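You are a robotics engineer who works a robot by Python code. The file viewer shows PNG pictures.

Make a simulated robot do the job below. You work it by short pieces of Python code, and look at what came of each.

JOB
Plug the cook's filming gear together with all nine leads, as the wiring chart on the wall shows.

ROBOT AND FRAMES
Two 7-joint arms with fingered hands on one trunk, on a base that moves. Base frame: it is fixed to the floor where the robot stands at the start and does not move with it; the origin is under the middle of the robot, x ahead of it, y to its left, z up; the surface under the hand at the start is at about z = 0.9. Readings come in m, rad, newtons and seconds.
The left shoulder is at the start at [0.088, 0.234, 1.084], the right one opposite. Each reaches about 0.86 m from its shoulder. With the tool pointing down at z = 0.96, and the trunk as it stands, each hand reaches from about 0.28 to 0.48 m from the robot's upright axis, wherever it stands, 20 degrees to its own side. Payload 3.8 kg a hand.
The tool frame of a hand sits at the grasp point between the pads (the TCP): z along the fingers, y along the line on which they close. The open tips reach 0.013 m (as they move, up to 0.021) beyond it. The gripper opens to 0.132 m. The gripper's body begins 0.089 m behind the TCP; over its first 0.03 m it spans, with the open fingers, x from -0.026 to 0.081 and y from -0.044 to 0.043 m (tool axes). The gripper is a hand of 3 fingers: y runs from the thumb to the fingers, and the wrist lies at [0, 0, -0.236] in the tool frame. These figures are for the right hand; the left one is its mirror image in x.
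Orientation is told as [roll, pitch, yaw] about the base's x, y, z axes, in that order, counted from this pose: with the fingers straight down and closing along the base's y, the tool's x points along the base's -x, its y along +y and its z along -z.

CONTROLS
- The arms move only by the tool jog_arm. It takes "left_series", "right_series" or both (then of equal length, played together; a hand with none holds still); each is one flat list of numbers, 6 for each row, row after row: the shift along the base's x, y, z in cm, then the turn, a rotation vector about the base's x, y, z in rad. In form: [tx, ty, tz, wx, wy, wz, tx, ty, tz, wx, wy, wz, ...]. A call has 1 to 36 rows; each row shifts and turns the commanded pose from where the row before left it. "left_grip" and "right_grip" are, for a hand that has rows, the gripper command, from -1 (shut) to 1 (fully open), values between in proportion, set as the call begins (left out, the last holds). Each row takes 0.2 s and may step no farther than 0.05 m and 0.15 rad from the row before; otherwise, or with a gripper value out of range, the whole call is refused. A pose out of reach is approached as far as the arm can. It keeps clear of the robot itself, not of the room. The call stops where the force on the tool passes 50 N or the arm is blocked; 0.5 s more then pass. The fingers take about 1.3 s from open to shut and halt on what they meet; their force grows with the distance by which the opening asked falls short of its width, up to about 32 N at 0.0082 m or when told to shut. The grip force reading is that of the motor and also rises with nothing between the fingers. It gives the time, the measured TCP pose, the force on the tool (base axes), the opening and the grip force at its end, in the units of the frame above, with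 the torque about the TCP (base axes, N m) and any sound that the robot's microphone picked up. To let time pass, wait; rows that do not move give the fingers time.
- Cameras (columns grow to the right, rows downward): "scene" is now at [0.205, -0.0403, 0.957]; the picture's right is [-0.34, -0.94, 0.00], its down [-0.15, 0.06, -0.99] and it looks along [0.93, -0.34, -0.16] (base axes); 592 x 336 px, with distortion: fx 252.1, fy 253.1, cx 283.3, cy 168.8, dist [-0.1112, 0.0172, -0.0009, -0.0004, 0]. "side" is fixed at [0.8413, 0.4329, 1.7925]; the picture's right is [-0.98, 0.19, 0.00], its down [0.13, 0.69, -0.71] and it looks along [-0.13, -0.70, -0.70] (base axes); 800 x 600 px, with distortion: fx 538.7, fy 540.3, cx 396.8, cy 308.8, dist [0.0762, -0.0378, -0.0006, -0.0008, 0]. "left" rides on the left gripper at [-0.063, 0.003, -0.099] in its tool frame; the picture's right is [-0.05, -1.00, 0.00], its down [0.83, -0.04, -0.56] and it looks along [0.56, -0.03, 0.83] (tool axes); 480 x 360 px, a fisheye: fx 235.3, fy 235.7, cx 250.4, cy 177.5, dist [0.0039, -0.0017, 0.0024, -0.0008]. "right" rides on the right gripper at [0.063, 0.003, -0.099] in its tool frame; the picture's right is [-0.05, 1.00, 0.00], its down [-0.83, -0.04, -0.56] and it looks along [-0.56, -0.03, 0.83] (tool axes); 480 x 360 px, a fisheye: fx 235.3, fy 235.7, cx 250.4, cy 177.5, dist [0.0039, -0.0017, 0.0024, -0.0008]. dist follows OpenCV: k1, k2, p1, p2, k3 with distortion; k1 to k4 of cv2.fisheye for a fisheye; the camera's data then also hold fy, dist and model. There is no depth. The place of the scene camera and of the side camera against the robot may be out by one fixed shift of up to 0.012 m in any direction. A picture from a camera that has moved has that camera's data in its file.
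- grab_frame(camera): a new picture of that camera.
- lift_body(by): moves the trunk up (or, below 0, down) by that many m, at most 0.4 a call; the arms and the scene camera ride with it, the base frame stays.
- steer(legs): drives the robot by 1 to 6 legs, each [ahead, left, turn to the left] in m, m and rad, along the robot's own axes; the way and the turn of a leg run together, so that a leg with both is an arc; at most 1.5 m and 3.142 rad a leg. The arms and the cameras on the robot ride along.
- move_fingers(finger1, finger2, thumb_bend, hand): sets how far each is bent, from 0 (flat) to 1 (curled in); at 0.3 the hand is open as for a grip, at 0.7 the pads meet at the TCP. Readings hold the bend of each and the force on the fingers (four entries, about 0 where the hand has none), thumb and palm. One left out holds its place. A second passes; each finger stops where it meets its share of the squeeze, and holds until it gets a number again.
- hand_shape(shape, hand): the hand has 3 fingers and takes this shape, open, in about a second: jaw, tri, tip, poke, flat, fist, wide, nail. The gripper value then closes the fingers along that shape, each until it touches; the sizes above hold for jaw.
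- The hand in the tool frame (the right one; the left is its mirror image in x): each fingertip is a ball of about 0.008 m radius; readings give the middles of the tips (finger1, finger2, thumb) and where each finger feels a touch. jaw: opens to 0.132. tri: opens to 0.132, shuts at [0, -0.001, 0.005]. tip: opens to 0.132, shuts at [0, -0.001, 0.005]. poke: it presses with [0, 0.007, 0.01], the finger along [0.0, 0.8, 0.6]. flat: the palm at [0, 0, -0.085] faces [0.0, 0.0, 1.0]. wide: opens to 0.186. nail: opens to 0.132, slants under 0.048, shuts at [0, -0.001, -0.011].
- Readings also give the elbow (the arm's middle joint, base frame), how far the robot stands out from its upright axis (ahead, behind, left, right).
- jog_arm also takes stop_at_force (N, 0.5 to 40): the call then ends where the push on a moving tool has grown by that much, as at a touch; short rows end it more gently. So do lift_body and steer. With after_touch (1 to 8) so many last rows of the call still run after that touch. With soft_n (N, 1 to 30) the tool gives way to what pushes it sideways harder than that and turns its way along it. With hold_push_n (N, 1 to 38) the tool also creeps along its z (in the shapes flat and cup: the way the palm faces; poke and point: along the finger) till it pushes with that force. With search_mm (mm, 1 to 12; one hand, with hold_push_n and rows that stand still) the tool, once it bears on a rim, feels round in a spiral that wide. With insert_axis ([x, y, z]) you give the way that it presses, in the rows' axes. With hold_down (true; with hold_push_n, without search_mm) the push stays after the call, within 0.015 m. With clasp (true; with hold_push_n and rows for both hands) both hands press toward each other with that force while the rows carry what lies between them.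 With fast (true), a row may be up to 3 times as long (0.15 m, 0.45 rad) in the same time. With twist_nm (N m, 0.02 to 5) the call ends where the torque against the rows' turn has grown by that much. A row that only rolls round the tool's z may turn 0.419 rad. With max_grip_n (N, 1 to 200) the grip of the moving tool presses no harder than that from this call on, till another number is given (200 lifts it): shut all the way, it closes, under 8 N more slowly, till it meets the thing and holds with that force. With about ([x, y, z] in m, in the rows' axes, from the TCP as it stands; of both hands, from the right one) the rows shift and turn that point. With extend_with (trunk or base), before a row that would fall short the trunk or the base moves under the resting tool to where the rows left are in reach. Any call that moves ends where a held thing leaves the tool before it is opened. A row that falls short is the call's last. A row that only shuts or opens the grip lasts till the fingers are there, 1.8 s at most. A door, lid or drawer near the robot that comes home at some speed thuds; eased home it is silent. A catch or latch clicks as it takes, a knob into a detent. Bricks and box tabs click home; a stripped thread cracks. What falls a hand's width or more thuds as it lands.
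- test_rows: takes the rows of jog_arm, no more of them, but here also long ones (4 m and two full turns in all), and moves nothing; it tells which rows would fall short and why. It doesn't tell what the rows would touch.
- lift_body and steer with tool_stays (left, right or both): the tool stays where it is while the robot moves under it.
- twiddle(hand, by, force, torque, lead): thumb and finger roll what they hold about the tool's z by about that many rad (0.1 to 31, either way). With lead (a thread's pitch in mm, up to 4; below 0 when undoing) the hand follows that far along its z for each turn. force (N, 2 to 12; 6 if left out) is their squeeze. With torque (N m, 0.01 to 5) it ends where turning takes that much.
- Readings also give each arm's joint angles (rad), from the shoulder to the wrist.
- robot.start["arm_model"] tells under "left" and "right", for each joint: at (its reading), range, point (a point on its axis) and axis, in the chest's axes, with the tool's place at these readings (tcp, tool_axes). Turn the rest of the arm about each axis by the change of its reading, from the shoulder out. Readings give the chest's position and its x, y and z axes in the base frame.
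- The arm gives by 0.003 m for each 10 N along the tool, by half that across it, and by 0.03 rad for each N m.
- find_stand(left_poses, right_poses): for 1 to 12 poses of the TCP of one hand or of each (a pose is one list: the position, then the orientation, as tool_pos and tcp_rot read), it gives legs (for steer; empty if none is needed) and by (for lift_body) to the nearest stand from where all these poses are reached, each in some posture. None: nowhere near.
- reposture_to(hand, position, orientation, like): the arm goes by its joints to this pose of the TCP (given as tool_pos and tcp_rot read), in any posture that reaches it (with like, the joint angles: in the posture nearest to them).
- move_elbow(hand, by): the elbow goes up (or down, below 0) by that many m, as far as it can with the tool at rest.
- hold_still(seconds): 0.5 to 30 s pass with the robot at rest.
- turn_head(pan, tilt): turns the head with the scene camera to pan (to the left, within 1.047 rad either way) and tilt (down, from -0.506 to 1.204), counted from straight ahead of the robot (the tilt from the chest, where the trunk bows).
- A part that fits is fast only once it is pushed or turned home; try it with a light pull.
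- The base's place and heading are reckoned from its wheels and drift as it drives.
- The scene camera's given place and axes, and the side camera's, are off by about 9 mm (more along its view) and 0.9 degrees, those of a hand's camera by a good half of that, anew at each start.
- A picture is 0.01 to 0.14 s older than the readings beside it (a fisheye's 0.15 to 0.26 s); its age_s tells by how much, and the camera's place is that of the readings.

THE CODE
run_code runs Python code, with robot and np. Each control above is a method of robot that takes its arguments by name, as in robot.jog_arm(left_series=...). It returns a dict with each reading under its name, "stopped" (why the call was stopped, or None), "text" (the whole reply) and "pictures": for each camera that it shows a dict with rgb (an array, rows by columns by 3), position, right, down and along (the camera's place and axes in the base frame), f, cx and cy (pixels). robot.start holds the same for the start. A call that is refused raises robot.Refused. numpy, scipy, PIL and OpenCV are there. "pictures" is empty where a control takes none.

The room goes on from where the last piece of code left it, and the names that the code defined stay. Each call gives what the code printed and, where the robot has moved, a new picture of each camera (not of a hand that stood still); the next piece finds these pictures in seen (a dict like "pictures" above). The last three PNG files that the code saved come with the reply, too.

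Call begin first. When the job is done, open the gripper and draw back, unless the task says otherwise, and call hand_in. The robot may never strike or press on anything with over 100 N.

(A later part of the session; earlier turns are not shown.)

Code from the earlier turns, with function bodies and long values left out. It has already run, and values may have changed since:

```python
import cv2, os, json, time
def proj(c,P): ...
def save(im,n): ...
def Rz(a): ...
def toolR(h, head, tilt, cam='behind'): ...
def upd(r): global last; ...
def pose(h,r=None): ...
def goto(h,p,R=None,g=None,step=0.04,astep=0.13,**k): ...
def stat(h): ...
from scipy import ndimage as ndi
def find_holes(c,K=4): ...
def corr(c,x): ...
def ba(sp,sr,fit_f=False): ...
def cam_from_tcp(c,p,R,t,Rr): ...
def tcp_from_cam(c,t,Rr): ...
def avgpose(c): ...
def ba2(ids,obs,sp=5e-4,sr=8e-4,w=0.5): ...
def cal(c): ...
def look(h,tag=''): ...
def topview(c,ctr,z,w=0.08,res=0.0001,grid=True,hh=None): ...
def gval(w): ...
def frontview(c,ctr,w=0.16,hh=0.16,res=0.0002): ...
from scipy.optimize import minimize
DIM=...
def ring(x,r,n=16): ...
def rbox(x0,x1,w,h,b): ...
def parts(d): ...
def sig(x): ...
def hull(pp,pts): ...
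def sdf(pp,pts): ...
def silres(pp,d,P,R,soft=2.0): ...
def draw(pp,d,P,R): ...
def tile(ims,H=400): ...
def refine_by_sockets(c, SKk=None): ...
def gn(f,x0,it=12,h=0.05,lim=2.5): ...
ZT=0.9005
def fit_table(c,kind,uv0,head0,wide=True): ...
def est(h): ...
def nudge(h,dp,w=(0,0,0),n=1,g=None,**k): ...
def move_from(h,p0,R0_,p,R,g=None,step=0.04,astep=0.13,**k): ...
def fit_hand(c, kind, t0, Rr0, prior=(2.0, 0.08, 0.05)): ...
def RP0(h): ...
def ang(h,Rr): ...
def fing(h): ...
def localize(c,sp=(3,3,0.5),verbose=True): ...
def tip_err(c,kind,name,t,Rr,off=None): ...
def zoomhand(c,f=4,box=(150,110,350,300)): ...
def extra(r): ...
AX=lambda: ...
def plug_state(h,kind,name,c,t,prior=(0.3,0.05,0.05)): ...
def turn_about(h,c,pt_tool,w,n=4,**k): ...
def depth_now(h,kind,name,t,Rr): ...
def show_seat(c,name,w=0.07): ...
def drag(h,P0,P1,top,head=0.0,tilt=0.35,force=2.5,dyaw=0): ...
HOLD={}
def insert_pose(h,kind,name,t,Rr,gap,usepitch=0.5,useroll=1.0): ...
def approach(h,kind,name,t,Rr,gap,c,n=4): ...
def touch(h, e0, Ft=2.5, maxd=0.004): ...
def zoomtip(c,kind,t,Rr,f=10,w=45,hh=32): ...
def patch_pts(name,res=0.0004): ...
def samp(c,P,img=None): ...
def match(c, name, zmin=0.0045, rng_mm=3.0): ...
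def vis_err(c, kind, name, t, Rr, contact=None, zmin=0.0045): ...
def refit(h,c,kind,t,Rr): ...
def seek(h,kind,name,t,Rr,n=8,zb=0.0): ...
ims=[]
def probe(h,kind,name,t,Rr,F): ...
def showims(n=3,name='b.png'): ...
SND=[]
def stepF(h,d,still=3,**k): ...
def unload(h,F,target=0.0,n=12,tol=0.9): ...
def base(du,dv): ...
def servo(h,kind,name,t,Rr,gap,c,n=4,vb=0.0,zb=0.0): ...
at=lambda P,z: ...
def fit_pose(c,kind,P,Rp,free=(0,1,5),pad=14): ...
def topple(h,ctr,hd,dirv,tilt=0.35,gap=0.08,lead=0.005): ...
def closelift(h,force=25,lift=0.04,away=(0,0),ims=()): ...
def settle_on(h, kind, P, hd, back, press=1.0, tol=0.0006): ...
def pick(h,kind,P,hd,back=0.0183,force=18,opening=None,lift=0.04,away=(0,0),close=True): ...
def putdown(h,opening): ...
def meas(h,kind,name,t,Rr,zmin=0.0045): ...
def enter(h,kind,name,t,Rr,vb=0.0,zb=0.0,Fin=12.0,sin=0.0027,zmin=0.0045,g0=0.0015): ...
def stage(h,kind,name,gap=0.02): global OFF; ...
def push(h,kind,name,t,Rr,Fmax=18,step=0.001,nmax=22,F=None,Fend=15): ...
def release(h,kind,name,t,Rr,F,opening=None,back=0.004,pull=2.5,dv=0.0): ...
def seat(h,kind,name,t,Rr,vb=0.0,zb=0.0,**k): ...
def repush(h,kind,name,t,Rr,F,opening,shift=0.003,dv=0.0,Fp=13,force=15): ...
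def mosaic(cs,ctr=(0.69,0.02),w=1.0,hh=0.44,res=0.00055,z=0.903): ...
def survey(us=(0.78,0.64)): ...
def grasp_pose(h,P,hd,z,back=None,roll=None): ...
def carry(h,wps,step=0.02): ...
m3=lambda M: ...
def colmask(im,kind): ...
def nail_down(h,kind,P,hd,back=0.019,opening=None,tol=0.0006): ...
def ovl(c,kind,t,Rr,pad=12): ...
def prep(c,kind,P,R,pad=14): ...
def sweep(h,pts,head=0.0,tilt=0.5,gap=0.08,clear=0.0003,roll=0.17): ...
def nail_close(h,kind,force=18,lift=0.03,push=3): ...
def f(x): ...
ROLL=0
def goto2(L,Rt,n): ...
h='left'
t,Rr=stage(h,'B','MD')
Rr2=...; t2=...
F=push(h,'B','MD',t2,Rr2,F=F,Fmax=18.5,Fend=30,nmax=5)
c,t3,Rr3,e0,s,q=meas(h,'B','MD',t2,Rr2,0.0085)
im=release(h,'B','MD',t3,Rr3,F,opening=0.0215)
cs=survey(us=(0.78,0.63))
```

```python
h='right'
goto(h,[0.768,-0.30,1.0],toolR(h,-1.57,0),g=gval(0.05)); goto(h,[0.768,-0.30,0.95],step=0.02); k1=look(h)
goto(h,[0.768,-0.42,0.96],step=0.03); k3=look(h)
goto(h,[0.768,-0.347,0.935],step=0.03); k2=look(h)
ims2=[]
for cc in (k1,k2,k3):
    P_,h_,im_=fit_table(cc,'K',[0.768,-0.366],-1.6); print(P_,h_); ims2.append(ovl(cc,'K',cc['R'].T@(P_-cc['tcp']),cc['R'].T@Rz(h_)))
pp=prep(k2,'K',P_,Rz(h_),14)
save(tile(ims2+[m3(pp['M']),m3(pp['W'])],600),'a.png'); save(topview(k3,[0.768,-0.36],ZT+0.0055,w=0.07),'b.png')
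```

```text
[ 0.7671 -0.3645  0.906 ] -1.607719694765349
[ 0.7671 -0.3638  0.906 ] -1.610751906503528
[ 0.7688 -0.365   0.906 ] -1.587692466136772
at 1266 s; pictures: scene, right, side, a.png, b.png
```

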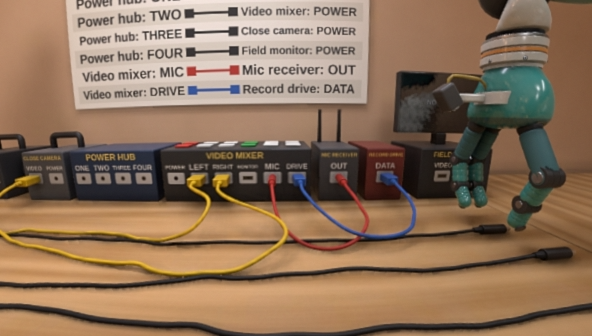

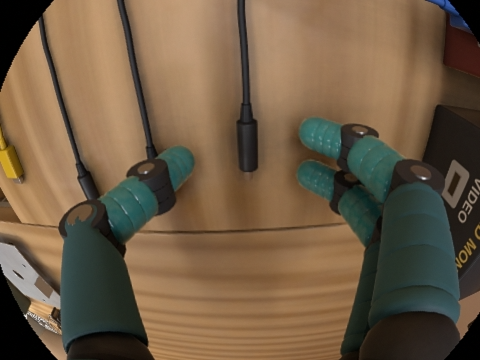

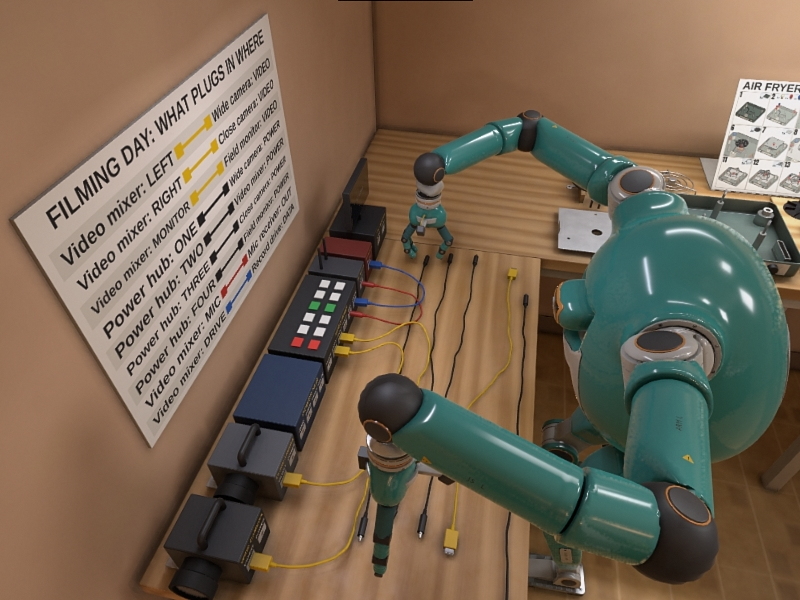

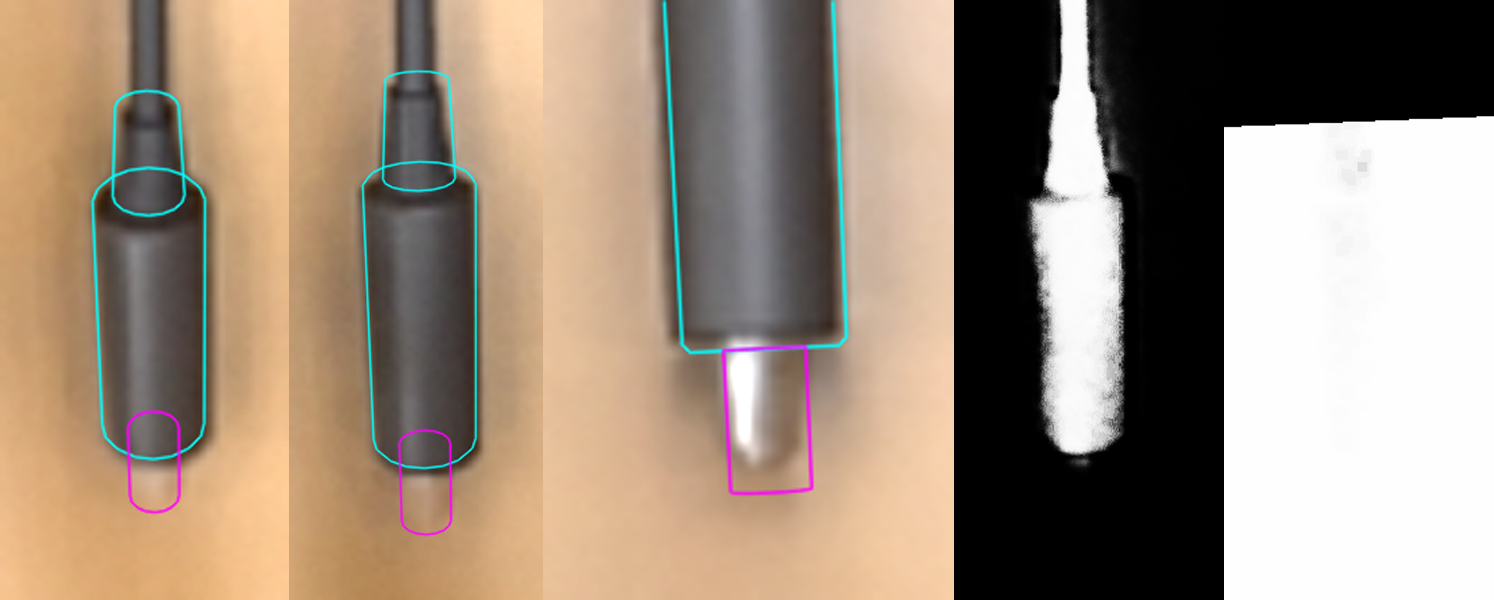

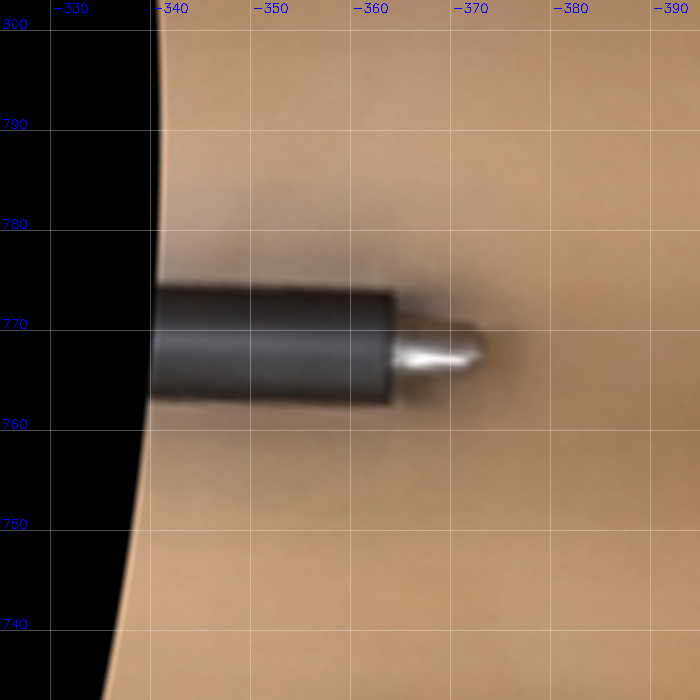

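```python
DIM['K'].update(W=0.0113,H=0.0113,tl=0.009,rr=0.0032,rr2=0.0023)
def gens(c,d,P,R):
    cam=R.T@(c['position']-P); r=d['W']/2; L=d['L']; out=[]
    w=cam[1:]; D=np.linalg.norm(w); wh=w/D; n0=np.array([-wh[1],wh[0]]); a0=np.arctan2(wh[1],wh[0])
    for sg in (1,-1):
        nn=r/D*wh+sg*np.sqrt(1-(r/D)**2)*n0
        for s in np.linspace(-L+0.001,-0.001,28): out.append(([s,*(r*nn)],[0,*nn],[1,0,0],1.0))
        for f in np.linspace(0.35,0.85,7):
            rb=d['rr']+(d['rr2']-d['rr'])*f; out.append(([-L-0.010*f,*(rb*nn)],[0,*nn],[1,0,0],1.0))
    for a in np.linspace(-1.15,1.15,13):
        e=np.array([np.cos(a0+a),np.sin(a0+a)]); tg=[0,-e[1],e[0]]
        if cam[0]<0: out.append(([-0.0002,*((r-0.0002)*e)],[1,0,0],tg,1.5))
        if cam[0]<-L and abs(a)>0.72: out.append(([-L+0.0002,*(-(r-0.0002)*e)],[-1,0,0],tg,1.5))
    return [np.array(x,float) for x in zip(*out)]
def edgefit(c,kind,P,R,rng=1.5,dims=False):
    d=DIM[kind]; X,N,T,Wg=gens(c,d,P,R); uv=proj(c,X@R.T+P); tg=proj(c,(X+T*3e-4)@R.T+P)-uv; no=proj(c,(X+N*3e-4)@R.T+P)-uv
    n=np.c_[-tg[:,1],tg[:,0]]; n/=np.linalg.norm(n,axis=1)[:,None]; n*=np.sign((n*no).sum(1))[:,None]
    img=c['rgb'].astype(np.float32); L_=img@np.array([0.45,0.4,0.15],np.float32)
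    f_=cv2.GaussianBlur(img,(0,0),0.8)+2; teal=((f_[...,1]/f_[...,0]>1.2)&(f_[...,2]/f_[...,1]<1.1)).astype(np.uint8); dt=cv2.distanceTransform(1-teal,cv2.DIST_L2,3)
    ok=ndi.map_coordinates(dt,uv.T[::-1],order=1)>2.8
    X,N,n,Wg=X[ok],N[ok],n[ok],Wg[ok]; Ls=ndi.spline_filter(cv2.GaussianBlur(L_,(0,0),0.5),3)
    def pose_(x):
        R2=R@Rz(x[2]*0.05); return P+R@np.r_[x[:2],0]*1e-3+0.02*(R2-R)[:,0],R2
    def sc(x):
        P2,R2=pose_(x); XX=X if len(x)==3 else X+N*np.where(N[:,0]==0,x[3],0)[:,None]*1e-3+np.where(X[:,0]<-d['L']+0.0005,-x[4],0)[:,None]*np.array([1e-3,0,0])
        q=proj(c,XX@R2.T+P2); g=lambda z:ndi.map_coordinates(Ls,z.T[::-1],order=3,prefilter=False)
        Io,Ii,Ib=g(q+n*0.9),g(q-n*0.9),g(q+n*2.2)
        return -(Wg*np.tanh((Io-Ii)/(0.5*np.maximum(Ib,Io)+12))).sum()/Wg.sum()
    gr=np.arange(-rng,rng+.01,0.5); best=min((sc([a,b,y]),a,b,y) for a in gr for b in gr for y in (-1,0,1))
    x0=np.array(best[1:]+((0,0) if dims else ()),float)
    s=minimize(sc,x0,method='Nelder-Mead',options=dict(xatol=0.02,fatol=1e-5,initial_simplex=np.vstack([x0,x0+0.35*np.eye(len(x0))])))
    P2,R2=pose_(s.x); return P2,R2,-s.fun,s.x
ims2=[]
for cc in (k1,k2):
    P_,h_,im_=fit_table(cc,'K',[0.768,-0.366],-1.6); P2,R2,q,x=edgefit(cc,'K',P_,Rz(h_),dims=True); print(P2,np.arctan2(R2[1,0],R2[0,0]),q,x)
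    P2,R2,q,x=edgefit(cc,'K',P_,Rz(h_)); print(P2,q,x)
    ims2.append(ovl(cc,'K',cc['R'].T@(P2-cc['tcp']),cc['R'].T@R2))
save(tile(ims2,800),'a.png')
```

```text
[ 0.7677 -0.3654  0.9062] -1.5974914750632998 0.6055989108230058 [0.9354 0.4425 0.2466 0.2318 0.7162]
[ 0.7677 -0.3651  0.9062] 0.5842166971374569 [0.643  0.4594 0.2459]
[ 0.7674 -0.3648  0.9062] -1.5941502326467227 0.625750910171313 [1.0961 0.0579 0.1957 0.2132 0.2149]
[ 0.7674 -0.3647  0.9062] 0.6029367350395325 [1.0014 0.0954 0.1757]
at 1266 s; pictures: a.png
```

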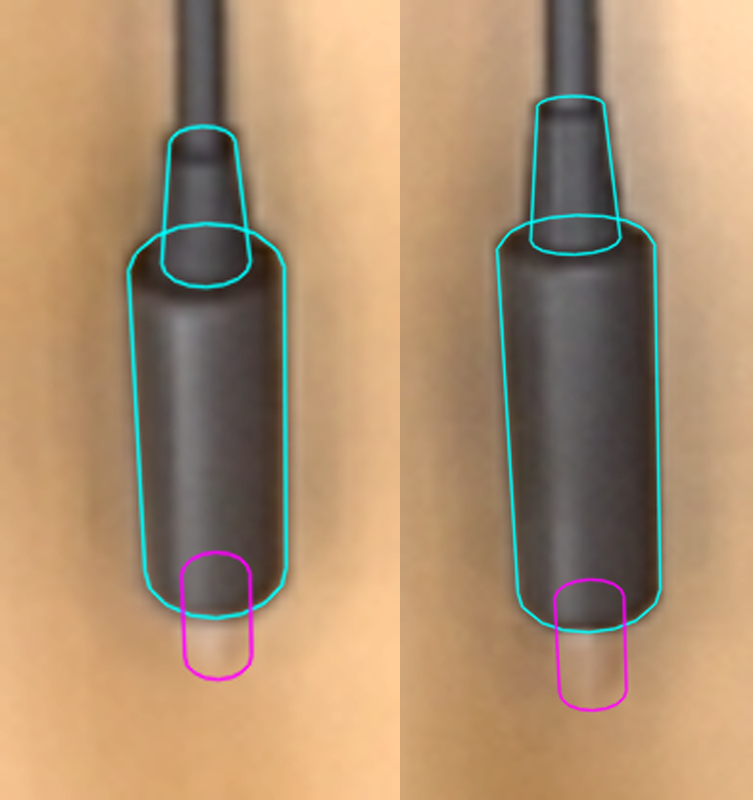

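```python
DIM['K'].update(W=0.0118,H=0.0118,L=0.0302)
if 'fit_table0' not in globals(): fit_table0=fit_table; refit0=refit
def fit_table(c,kind,uv0,head0,wide=True):
    if kind!='K': return fit_table0(c,kind,uv0,head0,wide)
    P=np.array([uv0[0],uv0[1],ZT+DIM[kind]['H']/2]); hd=head0
    if wide: P,hd,_=fit_table0(c,kind,uv0,head0,True)
    P,R,q,x=edgefit(c,kind,P,Rz(hd),rng=2.0); hd=hd+x[2]*0.05
    if q<0.4: print('weak edge fit %.2f'%q)
    return P,hd,ovl(c,kind,c['R'].T@(P-c['tcp']),c['R'].T@R)
QK=[0]
def refit(h,c,kind,t,Rr):
    if kind!='K': return refit0(h,c,kind,t,Rr)
    P,R,q,x=edgefit(c,kind,c['tcp']+c['R']@t,c['R']@Rr); QK[0]=q
    return c['R'].T@(P-c['tcp']),c['R'].T@R
def pickK(h,P,hd,back=0.0183,force=8,opening=0.02,lift=0.02,push=4,roll=0.03):
    global ROLL
    kind='K'; ROLL=roll
    p,R=grasp_pose(h,P,hd,0.95,back); goto(h,p,R,g=gval(opening),step=0.02); c=look(h)
    P,hd,im0=fit_table(c,kind,P,hd,True)
    p,R=grasp_pose(h,P,hd,0.925,back); move_from(h,c['tcp'],c['R'],p,R,step=0.01,stop_at_force=4); c=look(h)
    P,hd,im1=fit_table(c,kind,P,hd,False)
    p,R=grasp_pose(h,P,hd,0.917,back); move_from(h,c['tcp'],c['R'],p,R,step=0.003,stop_at_force=4)
    c,t0,im1=settle_on(h,kind,P,hd,back); ROLL=0
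    if c['tcp'][2]>0.9162 or abs(t0[1])>0.003 or abs(abs(t0[0])-back)>0.0013:
        print('NOT CLOSING'); save(tile([zoomhand(c),im0,im1],600),'a.png'); return False
    return closeK(h,force,lift,push,[im1])
def closeK(h,force=8,lift=0.02,push=4,ims_=()):
    H=HOLD[h]; ser=h+'_series'
    upd(robot.jog_arm(**{ser:[0]*18},hold_push_n=push)); c=look(h); z1=c['tcp'][2]
    upd(robot.jog_arm(**{ser:[0]*24,h+'_grip':-1},max_grip_n=max(force,12),hold_push_n=push)); c=look(h); print('z press %.4f closed %.4f'%(z1,c['tcp'][2])); fing(h)
    tz=c['tcp'][2]-(ZT+DIM['K']['H']/2)
    nudge(h,[0,0,lift],n=3,max_grip_n=force); fing(h)
    c=look(h); t=H['t0'].copy(); t[2]=tz; t[1]=0; Rr=RP0(h)
    for i in range(2): t,Rr=refit(h,c,'K',t,Rr)
    print('inhand',t*1000,ang(h,Rr),'q %.2f'%QK[0]); H['t']=t; H['Rr']=Rr
    save(tile([zoomhand(c),*ims_,ovl(c,'K',t,Rr)],600),'a.png'); return True
h='right'
if pickK(h,np.array([0.7675,-0.365,0.9064]),-1.597,lift=0.012):
    goto('left',[0.72,0.24,1.04],toolR('left',0,0))
    goto(h,pose(h)[0]+[0,-0.13,0],step=0.008); stat(h); fing(h)
    cl=look('left'); save(topview(cl,[0.75,0.24],ZT+0.004,w=0.30,res=0.0003,hh=0.2),'b.png')
```

```text
err [-0.2  0.3] z 0.9162 Fz -0.3
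err [-0.2 -0.3] z 0.9157 Fz -0.2
err [ 0.1 -0.2] z 0.9151 Fz 3.8
t0 [-18.5244  -0.1358   8.7497]
z press 0.9154 closed 0.9147
right gap 0.0057 gf 12.1 ff [5.0, 6.1, 0.0, 0.1, 12.5, 0.1] tips [[0.012, 0.0098, 0.0055], [-0.012, 0.0101, 0.0044], [-0.0001, -0.0123, 0.0042]] F [0.5385 0.0083 3.7   ] M [-0.0324  0.0515  0.    ]
right gap 0.0051 gf 8.4 ff [3.4, 4.2, 0.1, 0.0, 7.3, 0.0] tips [[0.0125, 0.0107, 0.0052], [-0.012, 0.0099, 0.0059], [-0.0001, -0.0123, 0.0042]] F [-0.4076 -0.062  -0.6   ] M [-0.0092 -0.0039  0.01  ]
inhand [-18.1738  -1.1934   8.2863] [ 0.      0.     -0.0361] q 0.53
right p [ 0.7701 -0.4778  0.9244] z-axis [ 0.028  -0.0017 -0.9996] x-axis [ 0.0242  0.9997 -0.001 ] F [-0.2382 -0.208  -0.6   ] gap 0.0053 q [1.45, 1.463, -1.154, 1.696, 1.648, -1.457, 0.606]
right gap 0.0053 gf 8.2 ff [3.8, 3.9, 0.0, 0.0, 8.0, 0.0] tips [[0.0126, 0.0101, 0.0056], [-0.012, 0.0099, 0.0059], [-0.0001, -0.0123, 0.0042]] F [-0.2382 -0.208  -0.6   ] M [-0.0223  0.0015  0.    ]
at 1284 s; pictures: scene, right, left, side, a.png, b.png
```

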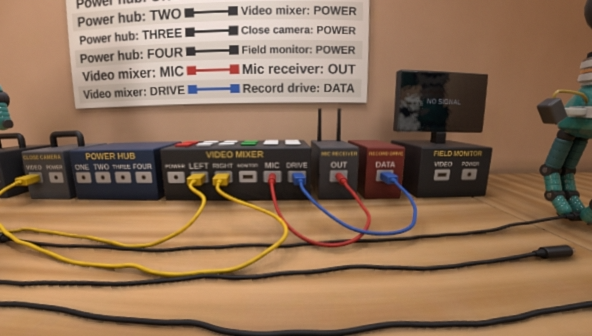

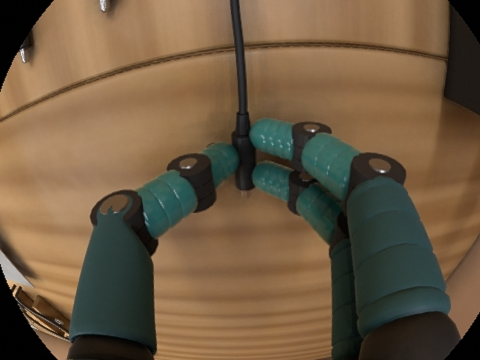

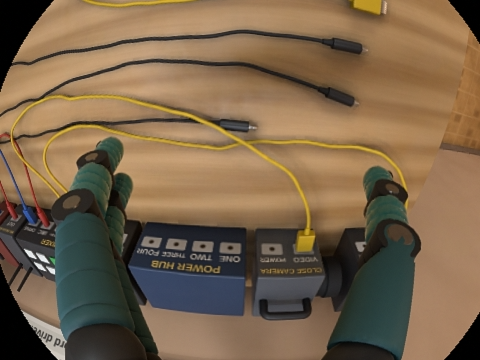

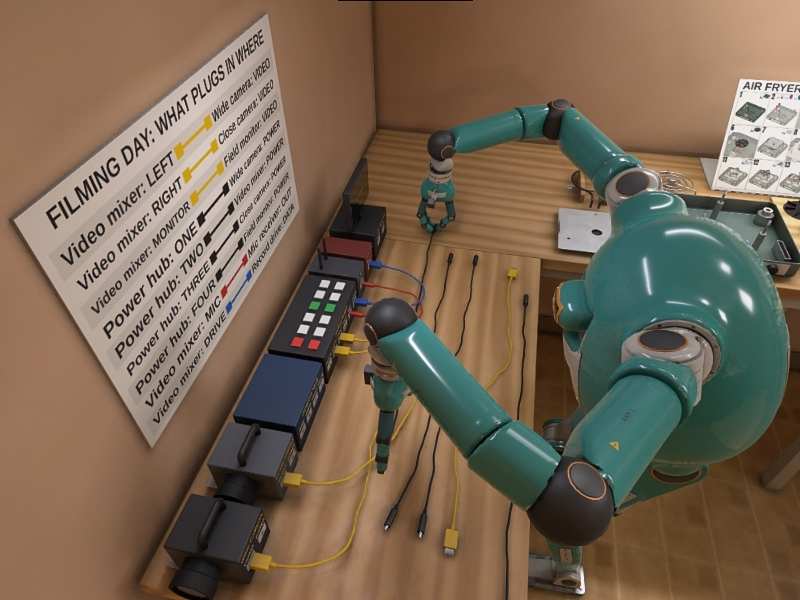

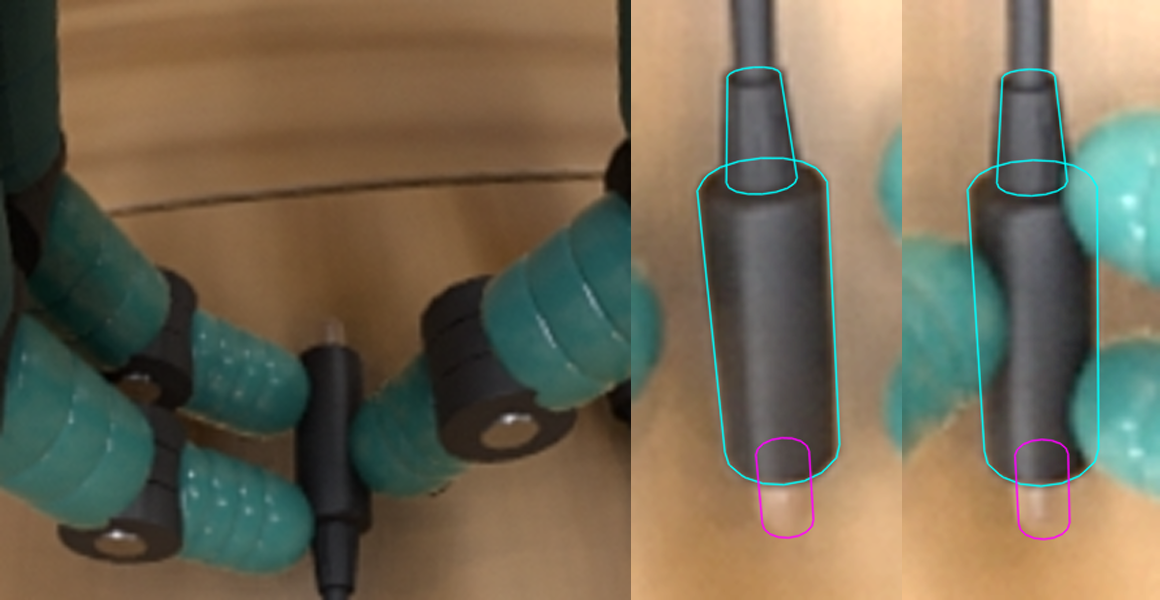

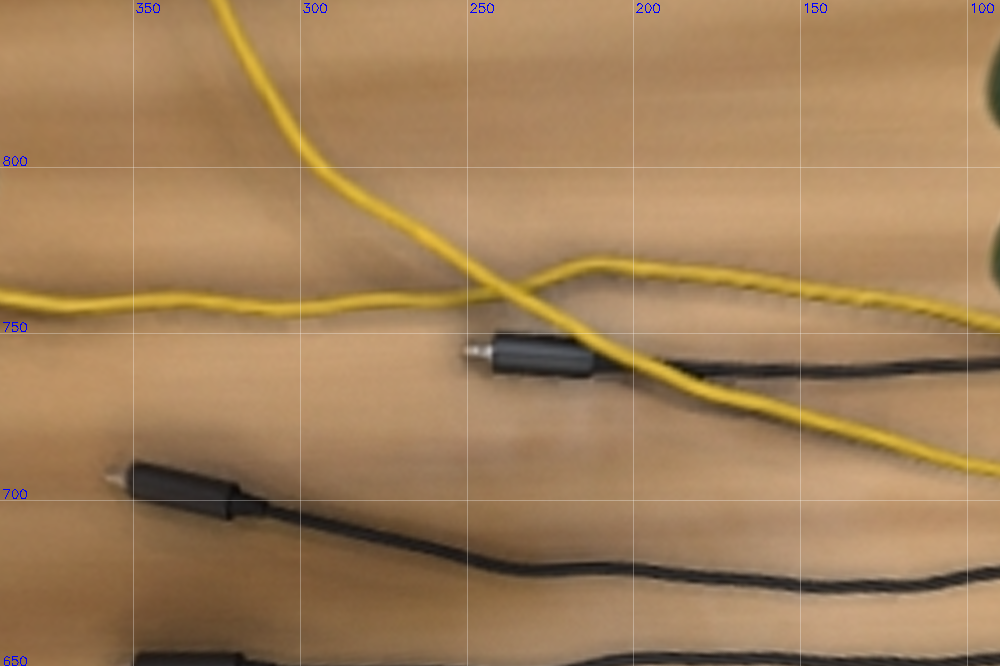

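```python
ii=[]
goto('left',[0.72,0.17,1.04])
for k in range(2):
    goto(h,pose(h)[0]+[0,-0.06,0],step=0.008,stop_at_force=3); fing(h)
    cl=look('left'); ii.append(topview(cl,[0.75,0.16],ZT+0.004,w=0.30,res=0.00035,hh=0.2))
stat(h); save(tile(ii,570),'b.png')
```

```text
right gap 0.0059 gf 7.8 ff [3.3, 4.0, 0.0, 0.0, 7.5, 0.1] tips [[0.0122, 0.0109, 0.004], [-0.012, 0.0099, 0.0059], [-0.0001, -0.0123, 0.0042]] F [-0.2314  0.5536 -1.5   ] M [ 0.02  0.03 -0.03]
right gap 0.0059 gf 8.0 ff [3.2, 3.9, 0.0, 0.0, 7.4, 0.0] tips [[0.0122, 0.0109, 0.004], [-0.012, 0.0099, 0.0059], [-0.0001, -0.0123, 0.0042]] F [0.2836 0.8773 0.3   ] M [-0.0185 -0.0077  0.    ]
right p [ 0.7686 -0.596   0.9242] z-axis [ 0.028  -0.0017 -0.9996] x-axis [ 0.0242  0.9997 -0.001 ] F [ 0.6073  0.3623 -0.2   ] gap 0.0059 q [1.381, 1.567, -1.162, 1.452, 1.714, -1.424, 0.246]
at 1291 s; pictures: scene, right, left, side, b.png
```

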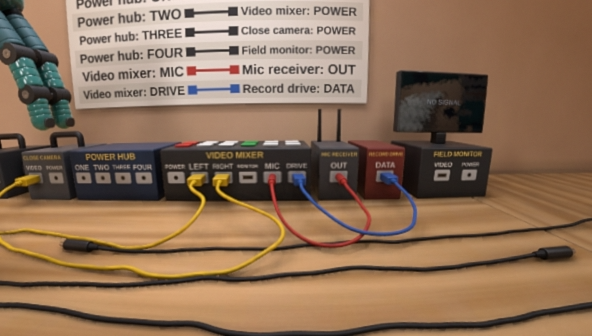

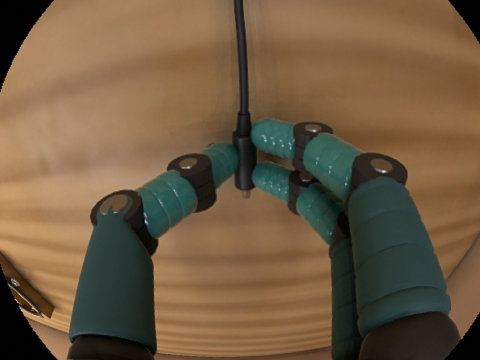

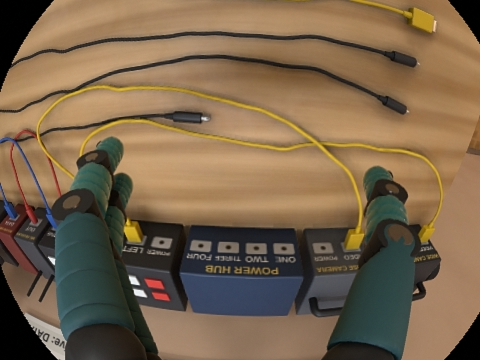

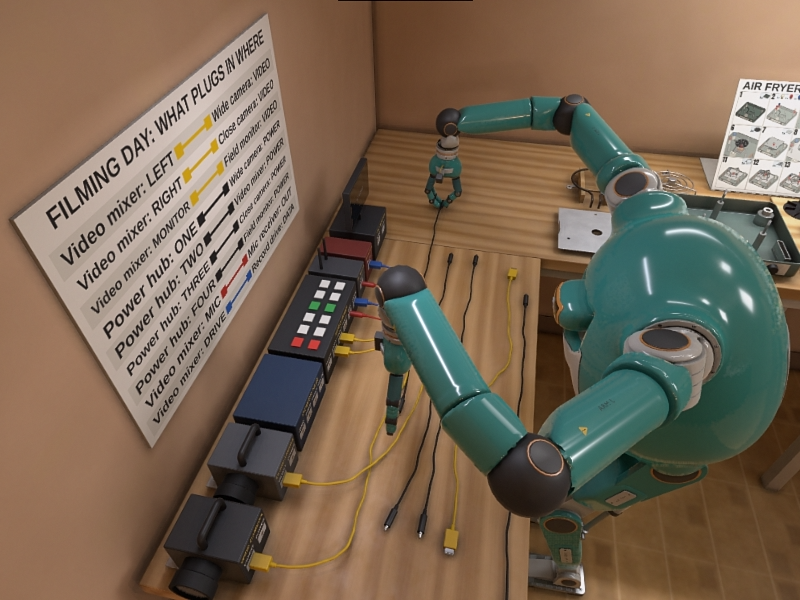

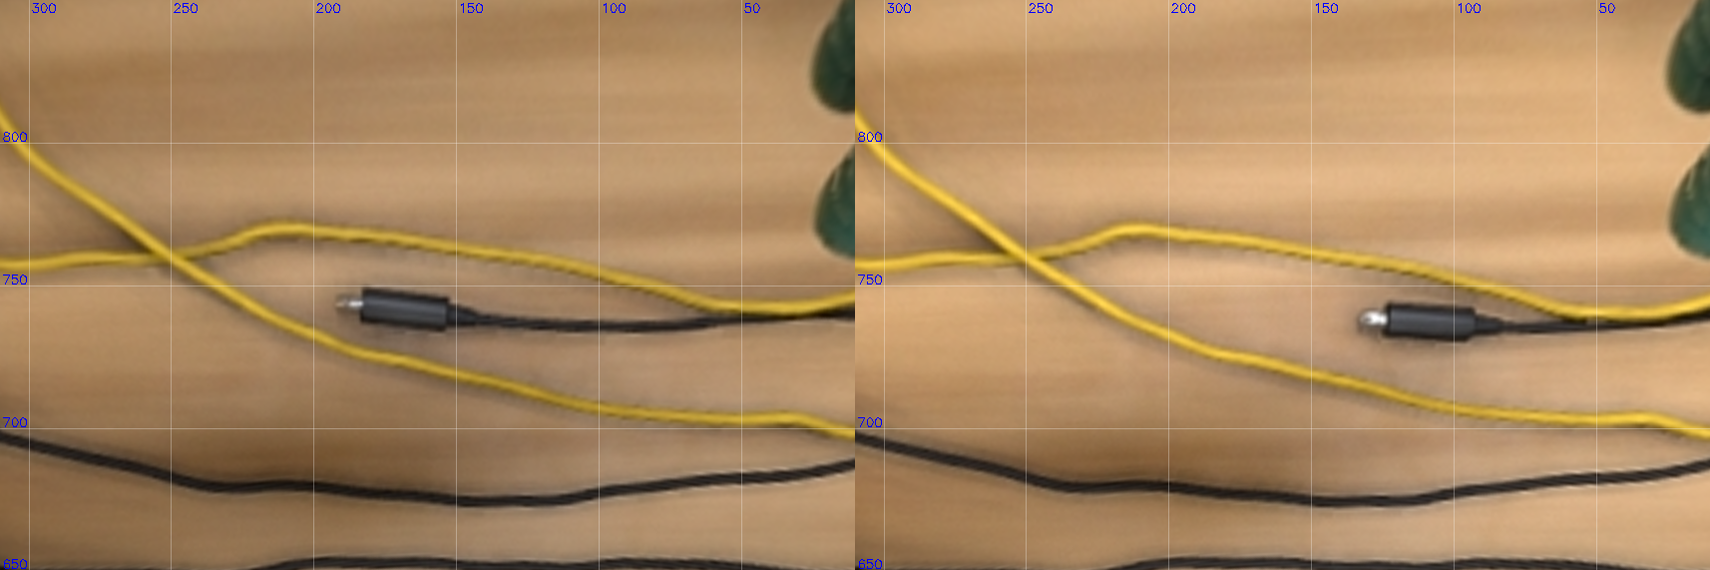

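```python
putdown('right',0.02); nudge('right',[0,0,0.06],n=3); goto('right',[0.72,-0.50,1.03])
sweep('left',[[0.741,0.153],[0.775,0.145],[0.788,0.10]],tilt=0.3,roll=0.06)
goto('left',[0.74,0.11,1.0],toolR('left',0.3,0),g=1.0); cl=look('left')
save(topview(cl,[0.75,0.11],ZT+0.004,w=0.24,res=0.0003,hh=0.18),'b.png')
```

```text
STOPPED: stopped in row 6 (right hand): the force on the tool changed by as much as was asked; the commanded pose now lies on the row's line, as far along as the tool got
STOPPED: stopped in row 6 (left hand): the force on the tool changed by as much as was asked; the commanded pose now lies on the row's line, as far along as the tool got
ball [0.7413 0.1546 0.9091]
at 1312 s; pictures: scene, right, left, side, b.png
```

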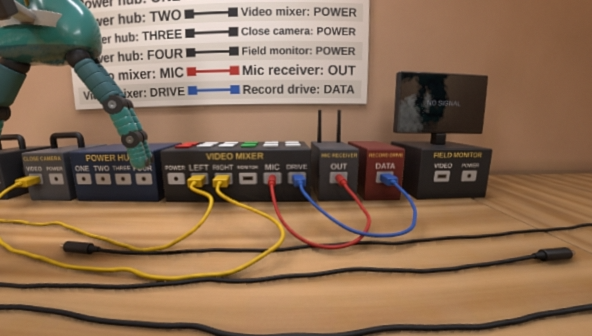

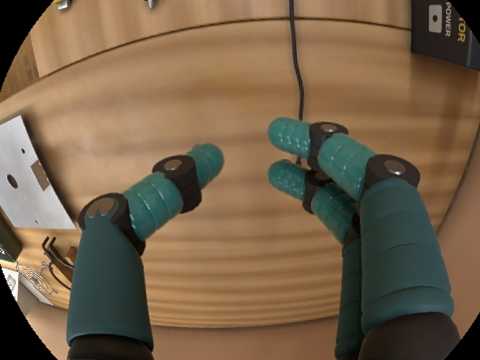

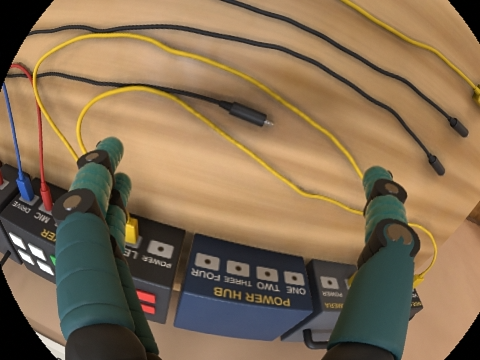

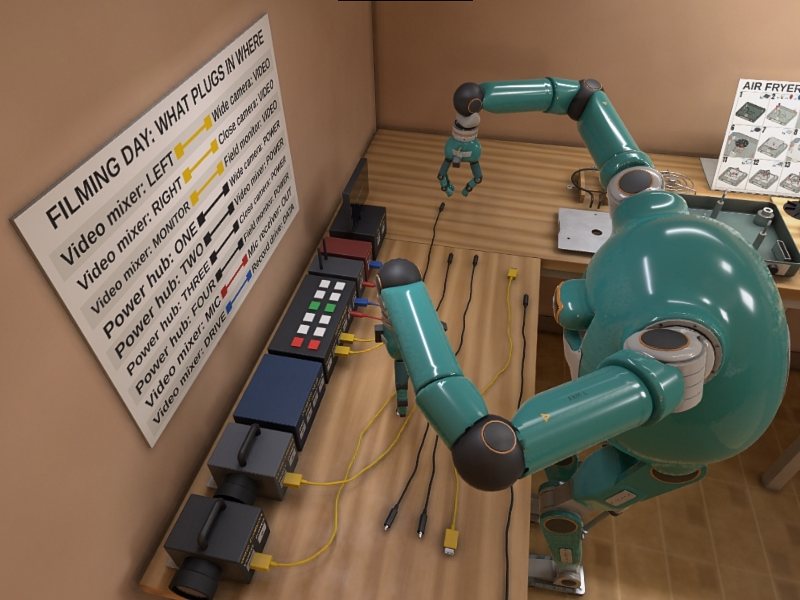

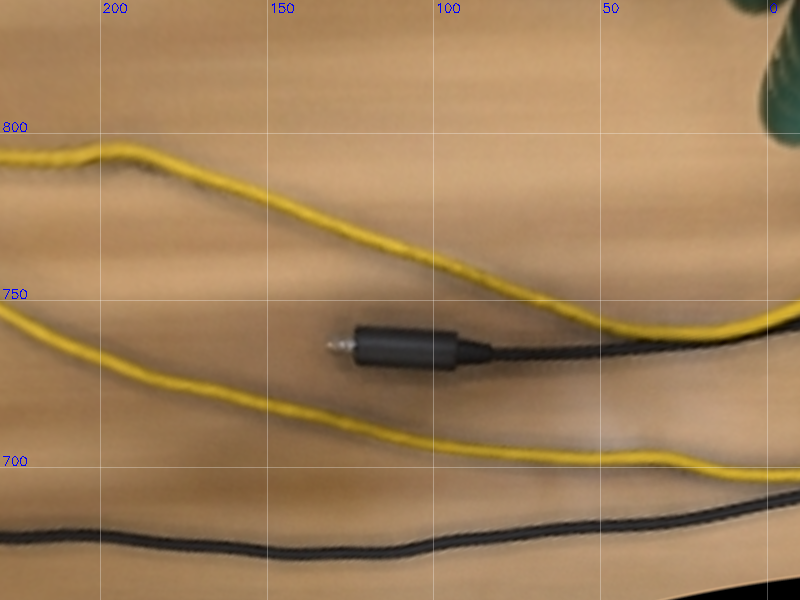

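```python
h='left'; P,hd,_=fit_table(cl,'K',[0.736,0.1235],1.54); print(P,hd)
if pickK(h,P,hd,opening=0.0165,lift=0.03):
    carry(h,[(0.76,0.125,0.965,1.0),(0.795,0.125,0.965,0.4),(0.825,0.119,0.955,0.0)]); fing(h)
    c=look(h); H=HOLD[h]; t,Rr=refit(h,c,'K',H['t'],H['Rr']); print(t*1000,ang(h,Rr),QK); H['t']=t; H['Rr']=Rr; i1=ovl(c,'K',t,Rr)
    t,Rr=stage(h,'K','H4')
    c,t2,Rr2,e0,s,q=meas(h,'K','H4',t,Rr); print(e0*1000,s*1000,q,QK,(t2-t)*1000)
    save(tile([zoomhand(c),i1,ovl(c,'K',t2,Rr2),zoomtip(c,'K',t,Rr,5)],600),'b.png'); fing(h)
```

```text
[0.7358 0.1228 0.9064] 1.5086794893626858
err [0.  0.4] z 0.9153 Fz -0.1
err [0.6 0.8] z 0.9155 Fz -0.1
err [-0.3 -0.5] z 0.9137 Fz 3.4
t0 [17.7488 -0.3816  7.3887]
z press 0.9140 closed 0.9134
left gap 0.008 gf 11.7 ff [5.6, 4.5, 0.0, 0.1, 12.4, 0.0] tips [[-0.0123, 0.01, 0.0053], [0.0116, 0.0102, 0.0045], [-0.0003, -0.0119, 0.0025]] F [-0.8622  0.5067  3.6   ] M [-0.0154  0.0369  0.02  ]
left gap 0.0061 gf 8.3 ff [3.2, 3.6, 0.0, 0.1, 6.7, 0.0] tips [[-0.0119, 0.0114, 0.0056], [0.0119, 0.0117, 0.006], [-0.0002, -0.0122, 0.0031]] F [0.2768 0.1157 0.    ] M [-0.033  -0.0247  0.01  ]
inhand [16.7602 -0.6159  6.9592] [0.     0.     0.0077] q 0.61
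left p [0.8242 0.1175 0.9541] z-axis [-0.002 -0.003 -1.   ] x-axis [ 1.     -0.0036 -0.002 ] F [-0.4915 -0.6391  0.1   ] gap 0.0061 q [1.621, 1.028, -1.089, 1.491, 1.574, -1.67, -0.757]
left gap 0.0061 gf 7.9 ff [3.7, 3.4, 0.0, 0.0, 7.0, 0.0] tips [[-0.0119, 0.0114, 0.0056], [0.0129, 0.0102, 0.0054], [-0.0002, -0.0122, 0.0031]] F [-0.4915 -0.6391  0.1   ] M [ 0.0008 -0.0538  0.02  ]
[16.8141 -0.8168  6.9592] [0.     0.     0.0182] [np.float64(0.6661761956869395)]
seen ['MM', 'CP', 'H4'] off [-1.7966  0.3372 -0.5749] rot [0.1175 0.1777 1.7693] res 0.15853040569854215
inhand [16.566  -0.6994  6.9592] [0.     0.     0.0159]
servo err [-21.34  -1.01  -0.67] q 0.99
servo err [-7.56  1.28 -0.16] q 0.97
[-7.7119  1.0962 -0.2103] -7.939604930866366 0.9744009971618652 [np.float64(0.4843080658680892)] [-0.153   0.2285  0.    ]
left gap 0.0058 gf 8.1 ff [3.3, 3.0, 0.0, 0.1, 6.1, 0.1] tips [[-0.0117, 0.0102, 0.005], [0.012, 0.01, 0.0064], [-0.0002, -0.0122, 0.0031]] F [0.3305 0.2466 0.    ] M [0.0069 0.0354 0.04  ]
at 1334 s; pictures: scene, left, side, a.png
```

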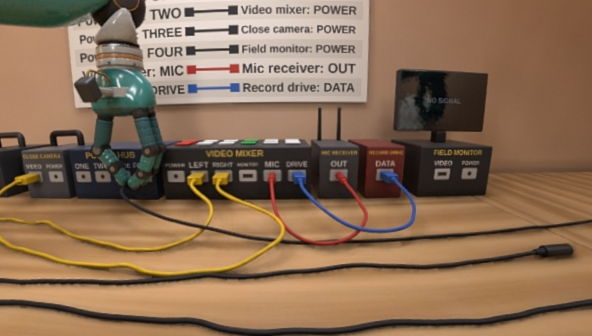

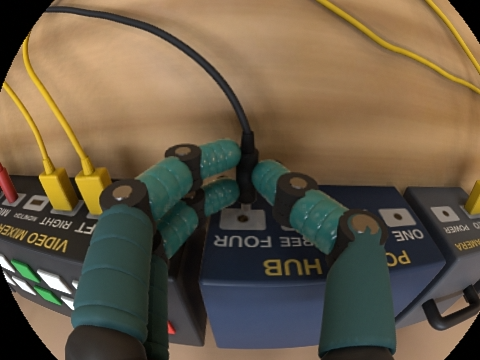

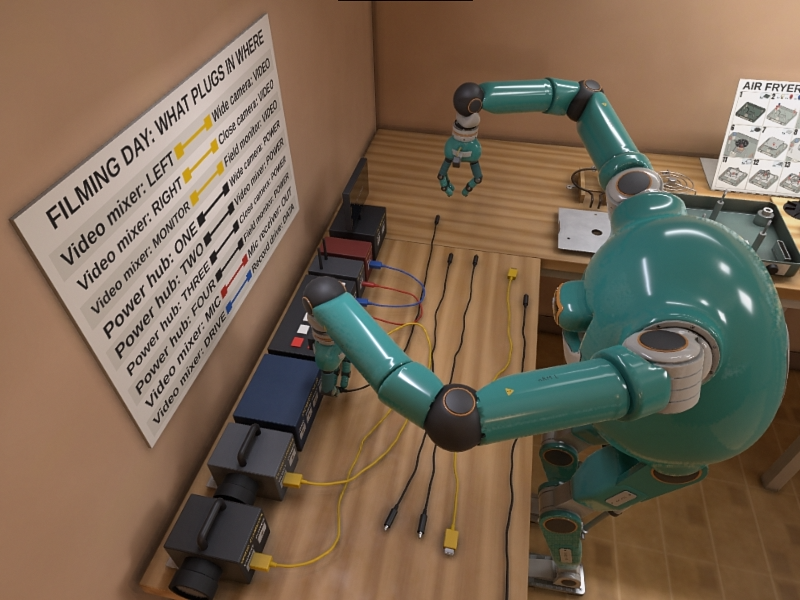

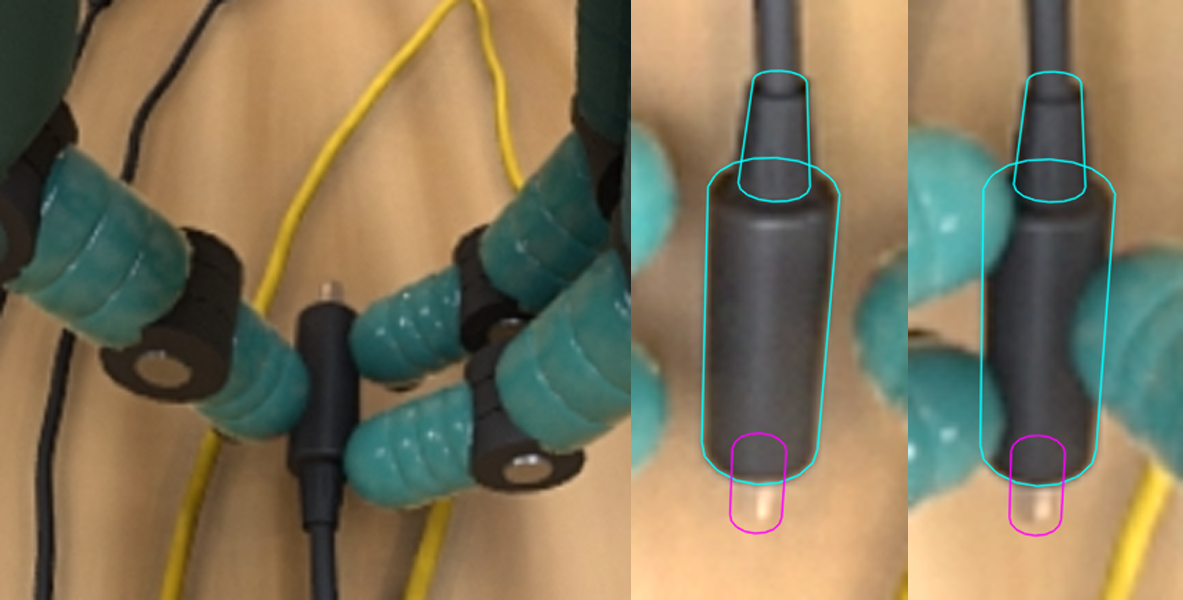

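```python
def along_ray(c,t,tz=None,tx=None):
    cam=c['R'].T@(c['position']-c['tcp']); ref=t+np.array([-np.sign(t[0])*0.008,0,0]); d=ref-cam
    k=(tz-t[2])/d[2] if tz is not None else (tx-t[0])/d[0]
    return t+k*d
t=along_ray(c,t2,tz=0.0081); t,Rr=refit(h,c,'K',t,Rr2); print(t*1000); H['t']=t; H['Rr']=Rr
save(tile([zoomhand(c),ovl(c,'K',t,Rr),zoomtip(c,'K',t,Rr,5)],500),'a.png')
ims.clear(); SND.clear(); ok,F=enter(h,'K','H4',t,Rr,vb=0.0,zb=0.0,Fin=4.5,sin=0.003); print(ok); ims[:]=ims[-8:]; showims(4); fing(h)
```

```text
[17.5176 -0.4955  8.1   ]
free F [ 0.3 -0.1 -0.2] e [-6.8  1.1 -1.3] s -8.2 q 0.97 slip [-0.1  0. ] yaw 0.01
STOPPED: stopped in row 3 (left hand): the held thing left the tool; the commanded pose is now the measured one
    ['stopped in row 3 (left hand): the held thing left the tool; the commanded pose is now the measured one']
free F [-0.2 -0.   0. ] e [ 1.1  9.4 -0.5] s 0.7 q 0.91 slip [ 1.7 -7.7] yaw 0.22
free F [-0.1 -0.   0.3] e [ 0.5 -7.6 -0.8] s -0.4 q 0.92 slip [2.  0.8] yaw 0.06
free F [-0.2  0.2  0.5] e [ 1.1 -5.1  1.2] s 2.3 q 0.92 slip [3.7 2.8] yaw -0.02
free F [ 0.2  0.2 -0.1] e [-2.8  5.8  0.1] s -2.7 q 0.92 slip [ 1.  -3.1] yaw 0.08
free F [0.2 0.2 0.1] e [ 0.4 -5.2  0.2] s 0.7 q 0.93 slip [3.5 2.9] yaw -0.02
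free F [-0.1 -0.2  0. ] e [-3.8  2.5  0.1] s -3.6 q 0.94 slip [1.4 0.4] yaw 0.08
free F [ 0.   0.1 -0.2] e [-2.9  1.1  0.2] s -2.7 q 0.94 slip [ 1.4 -0.1] yaw 0.10
free F [-0.1  0.2 -0. ] e [ 0.9 -2.2 -0.7] s 0.2 q 0.91 slip [1.8 1.7] yaw 0.03
free F [ 0.1  0.4 -0.1] e [-0.6 -1.9 -0.6] s -1.2 q 0.92 slip [1.6 2.2] yaw -0.11
free F [-0.1 -0.1 -0.5] e [-0.9  3.3 -0.2] s -1.1 q 0.93 slip [ 1.5 -0.1] yaw 0.10
free F [-0.1  0.  -0.1] e [-1.5  1.5  0.3] s -1.2 q 0.93 slip [ 1.4 -0.7] yaw 0.12
cont F [0.1 0.4 0.4] e [-1.9  0.6 -0.8] s -2.8 q 0.94 slip [ 1.  -2.8] yaw 0.07
cont F [-0.  -0.   0.2] e [-0.9 -5.  -0.1] s -1.0 q 0.93 slip [1.8 1.5] yaw 0.03
cont F [ 0.3  0.1 -0. ] e [-1.4  1.9 -0. ] s -1.4 q 0.93 slip [ 1.3 -0. ] yaw 0.10
cont F [ 0.1 -0.4  0.2] e [ -0.4 -10.   -0.1] s -0.5 q 0.93 slip [2.7 7.5] yaw -0.22
cont F [-0.1  0.2 -0.2] e [-0.3 -0.7  0.5] s 0.2 q 0.92 slip [2.  0.6] yaw 0.07
cont F [-0.3 -0.  -0.4] e [ 0.1  2.3 -0.3] s -0.2 q 0.92 slip [ 1.3 -0.3] yaw 0.11
cont F [0.2 0.  0.2] e [2.3 0.1 0.4] s 2.7 q 0.92 slip [4.2 0.4] yaw 0.07
cont F [ 0.5  0.2 -0.3] e [ 2.4 -1.   0.1] s 2.5 q 0.90 slip [2.  1.3] yaw 0.04
cont F [-0.   0.   0.4] e [2.3 3.9 0.2] s 2.5 q 0.89 slip [ 0.9 -3.2] yaw 0.08
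cont F [ 0.4  0.3 -0.1] e [4.5 4.3 0.1] s 4.6 q 0.86 slip [ 0.9 -2.9] yaw 0.07
True
left gap 0.0 gf 8.0 ff [0.0, 0.1, 0.0, 0.1, 0.0, 0.1] tips [[-0.012, 0.0029, 0.0047], [0.0121, 0.0027, 0.0055], [0.0001, -0.0044, 0.0036]] F [-0.062   0.4076 -0.4   ] M [0.0423 0.0285 0.02  ]
at 1373 s; pictures: scene, left, side, a.png, b.png
```

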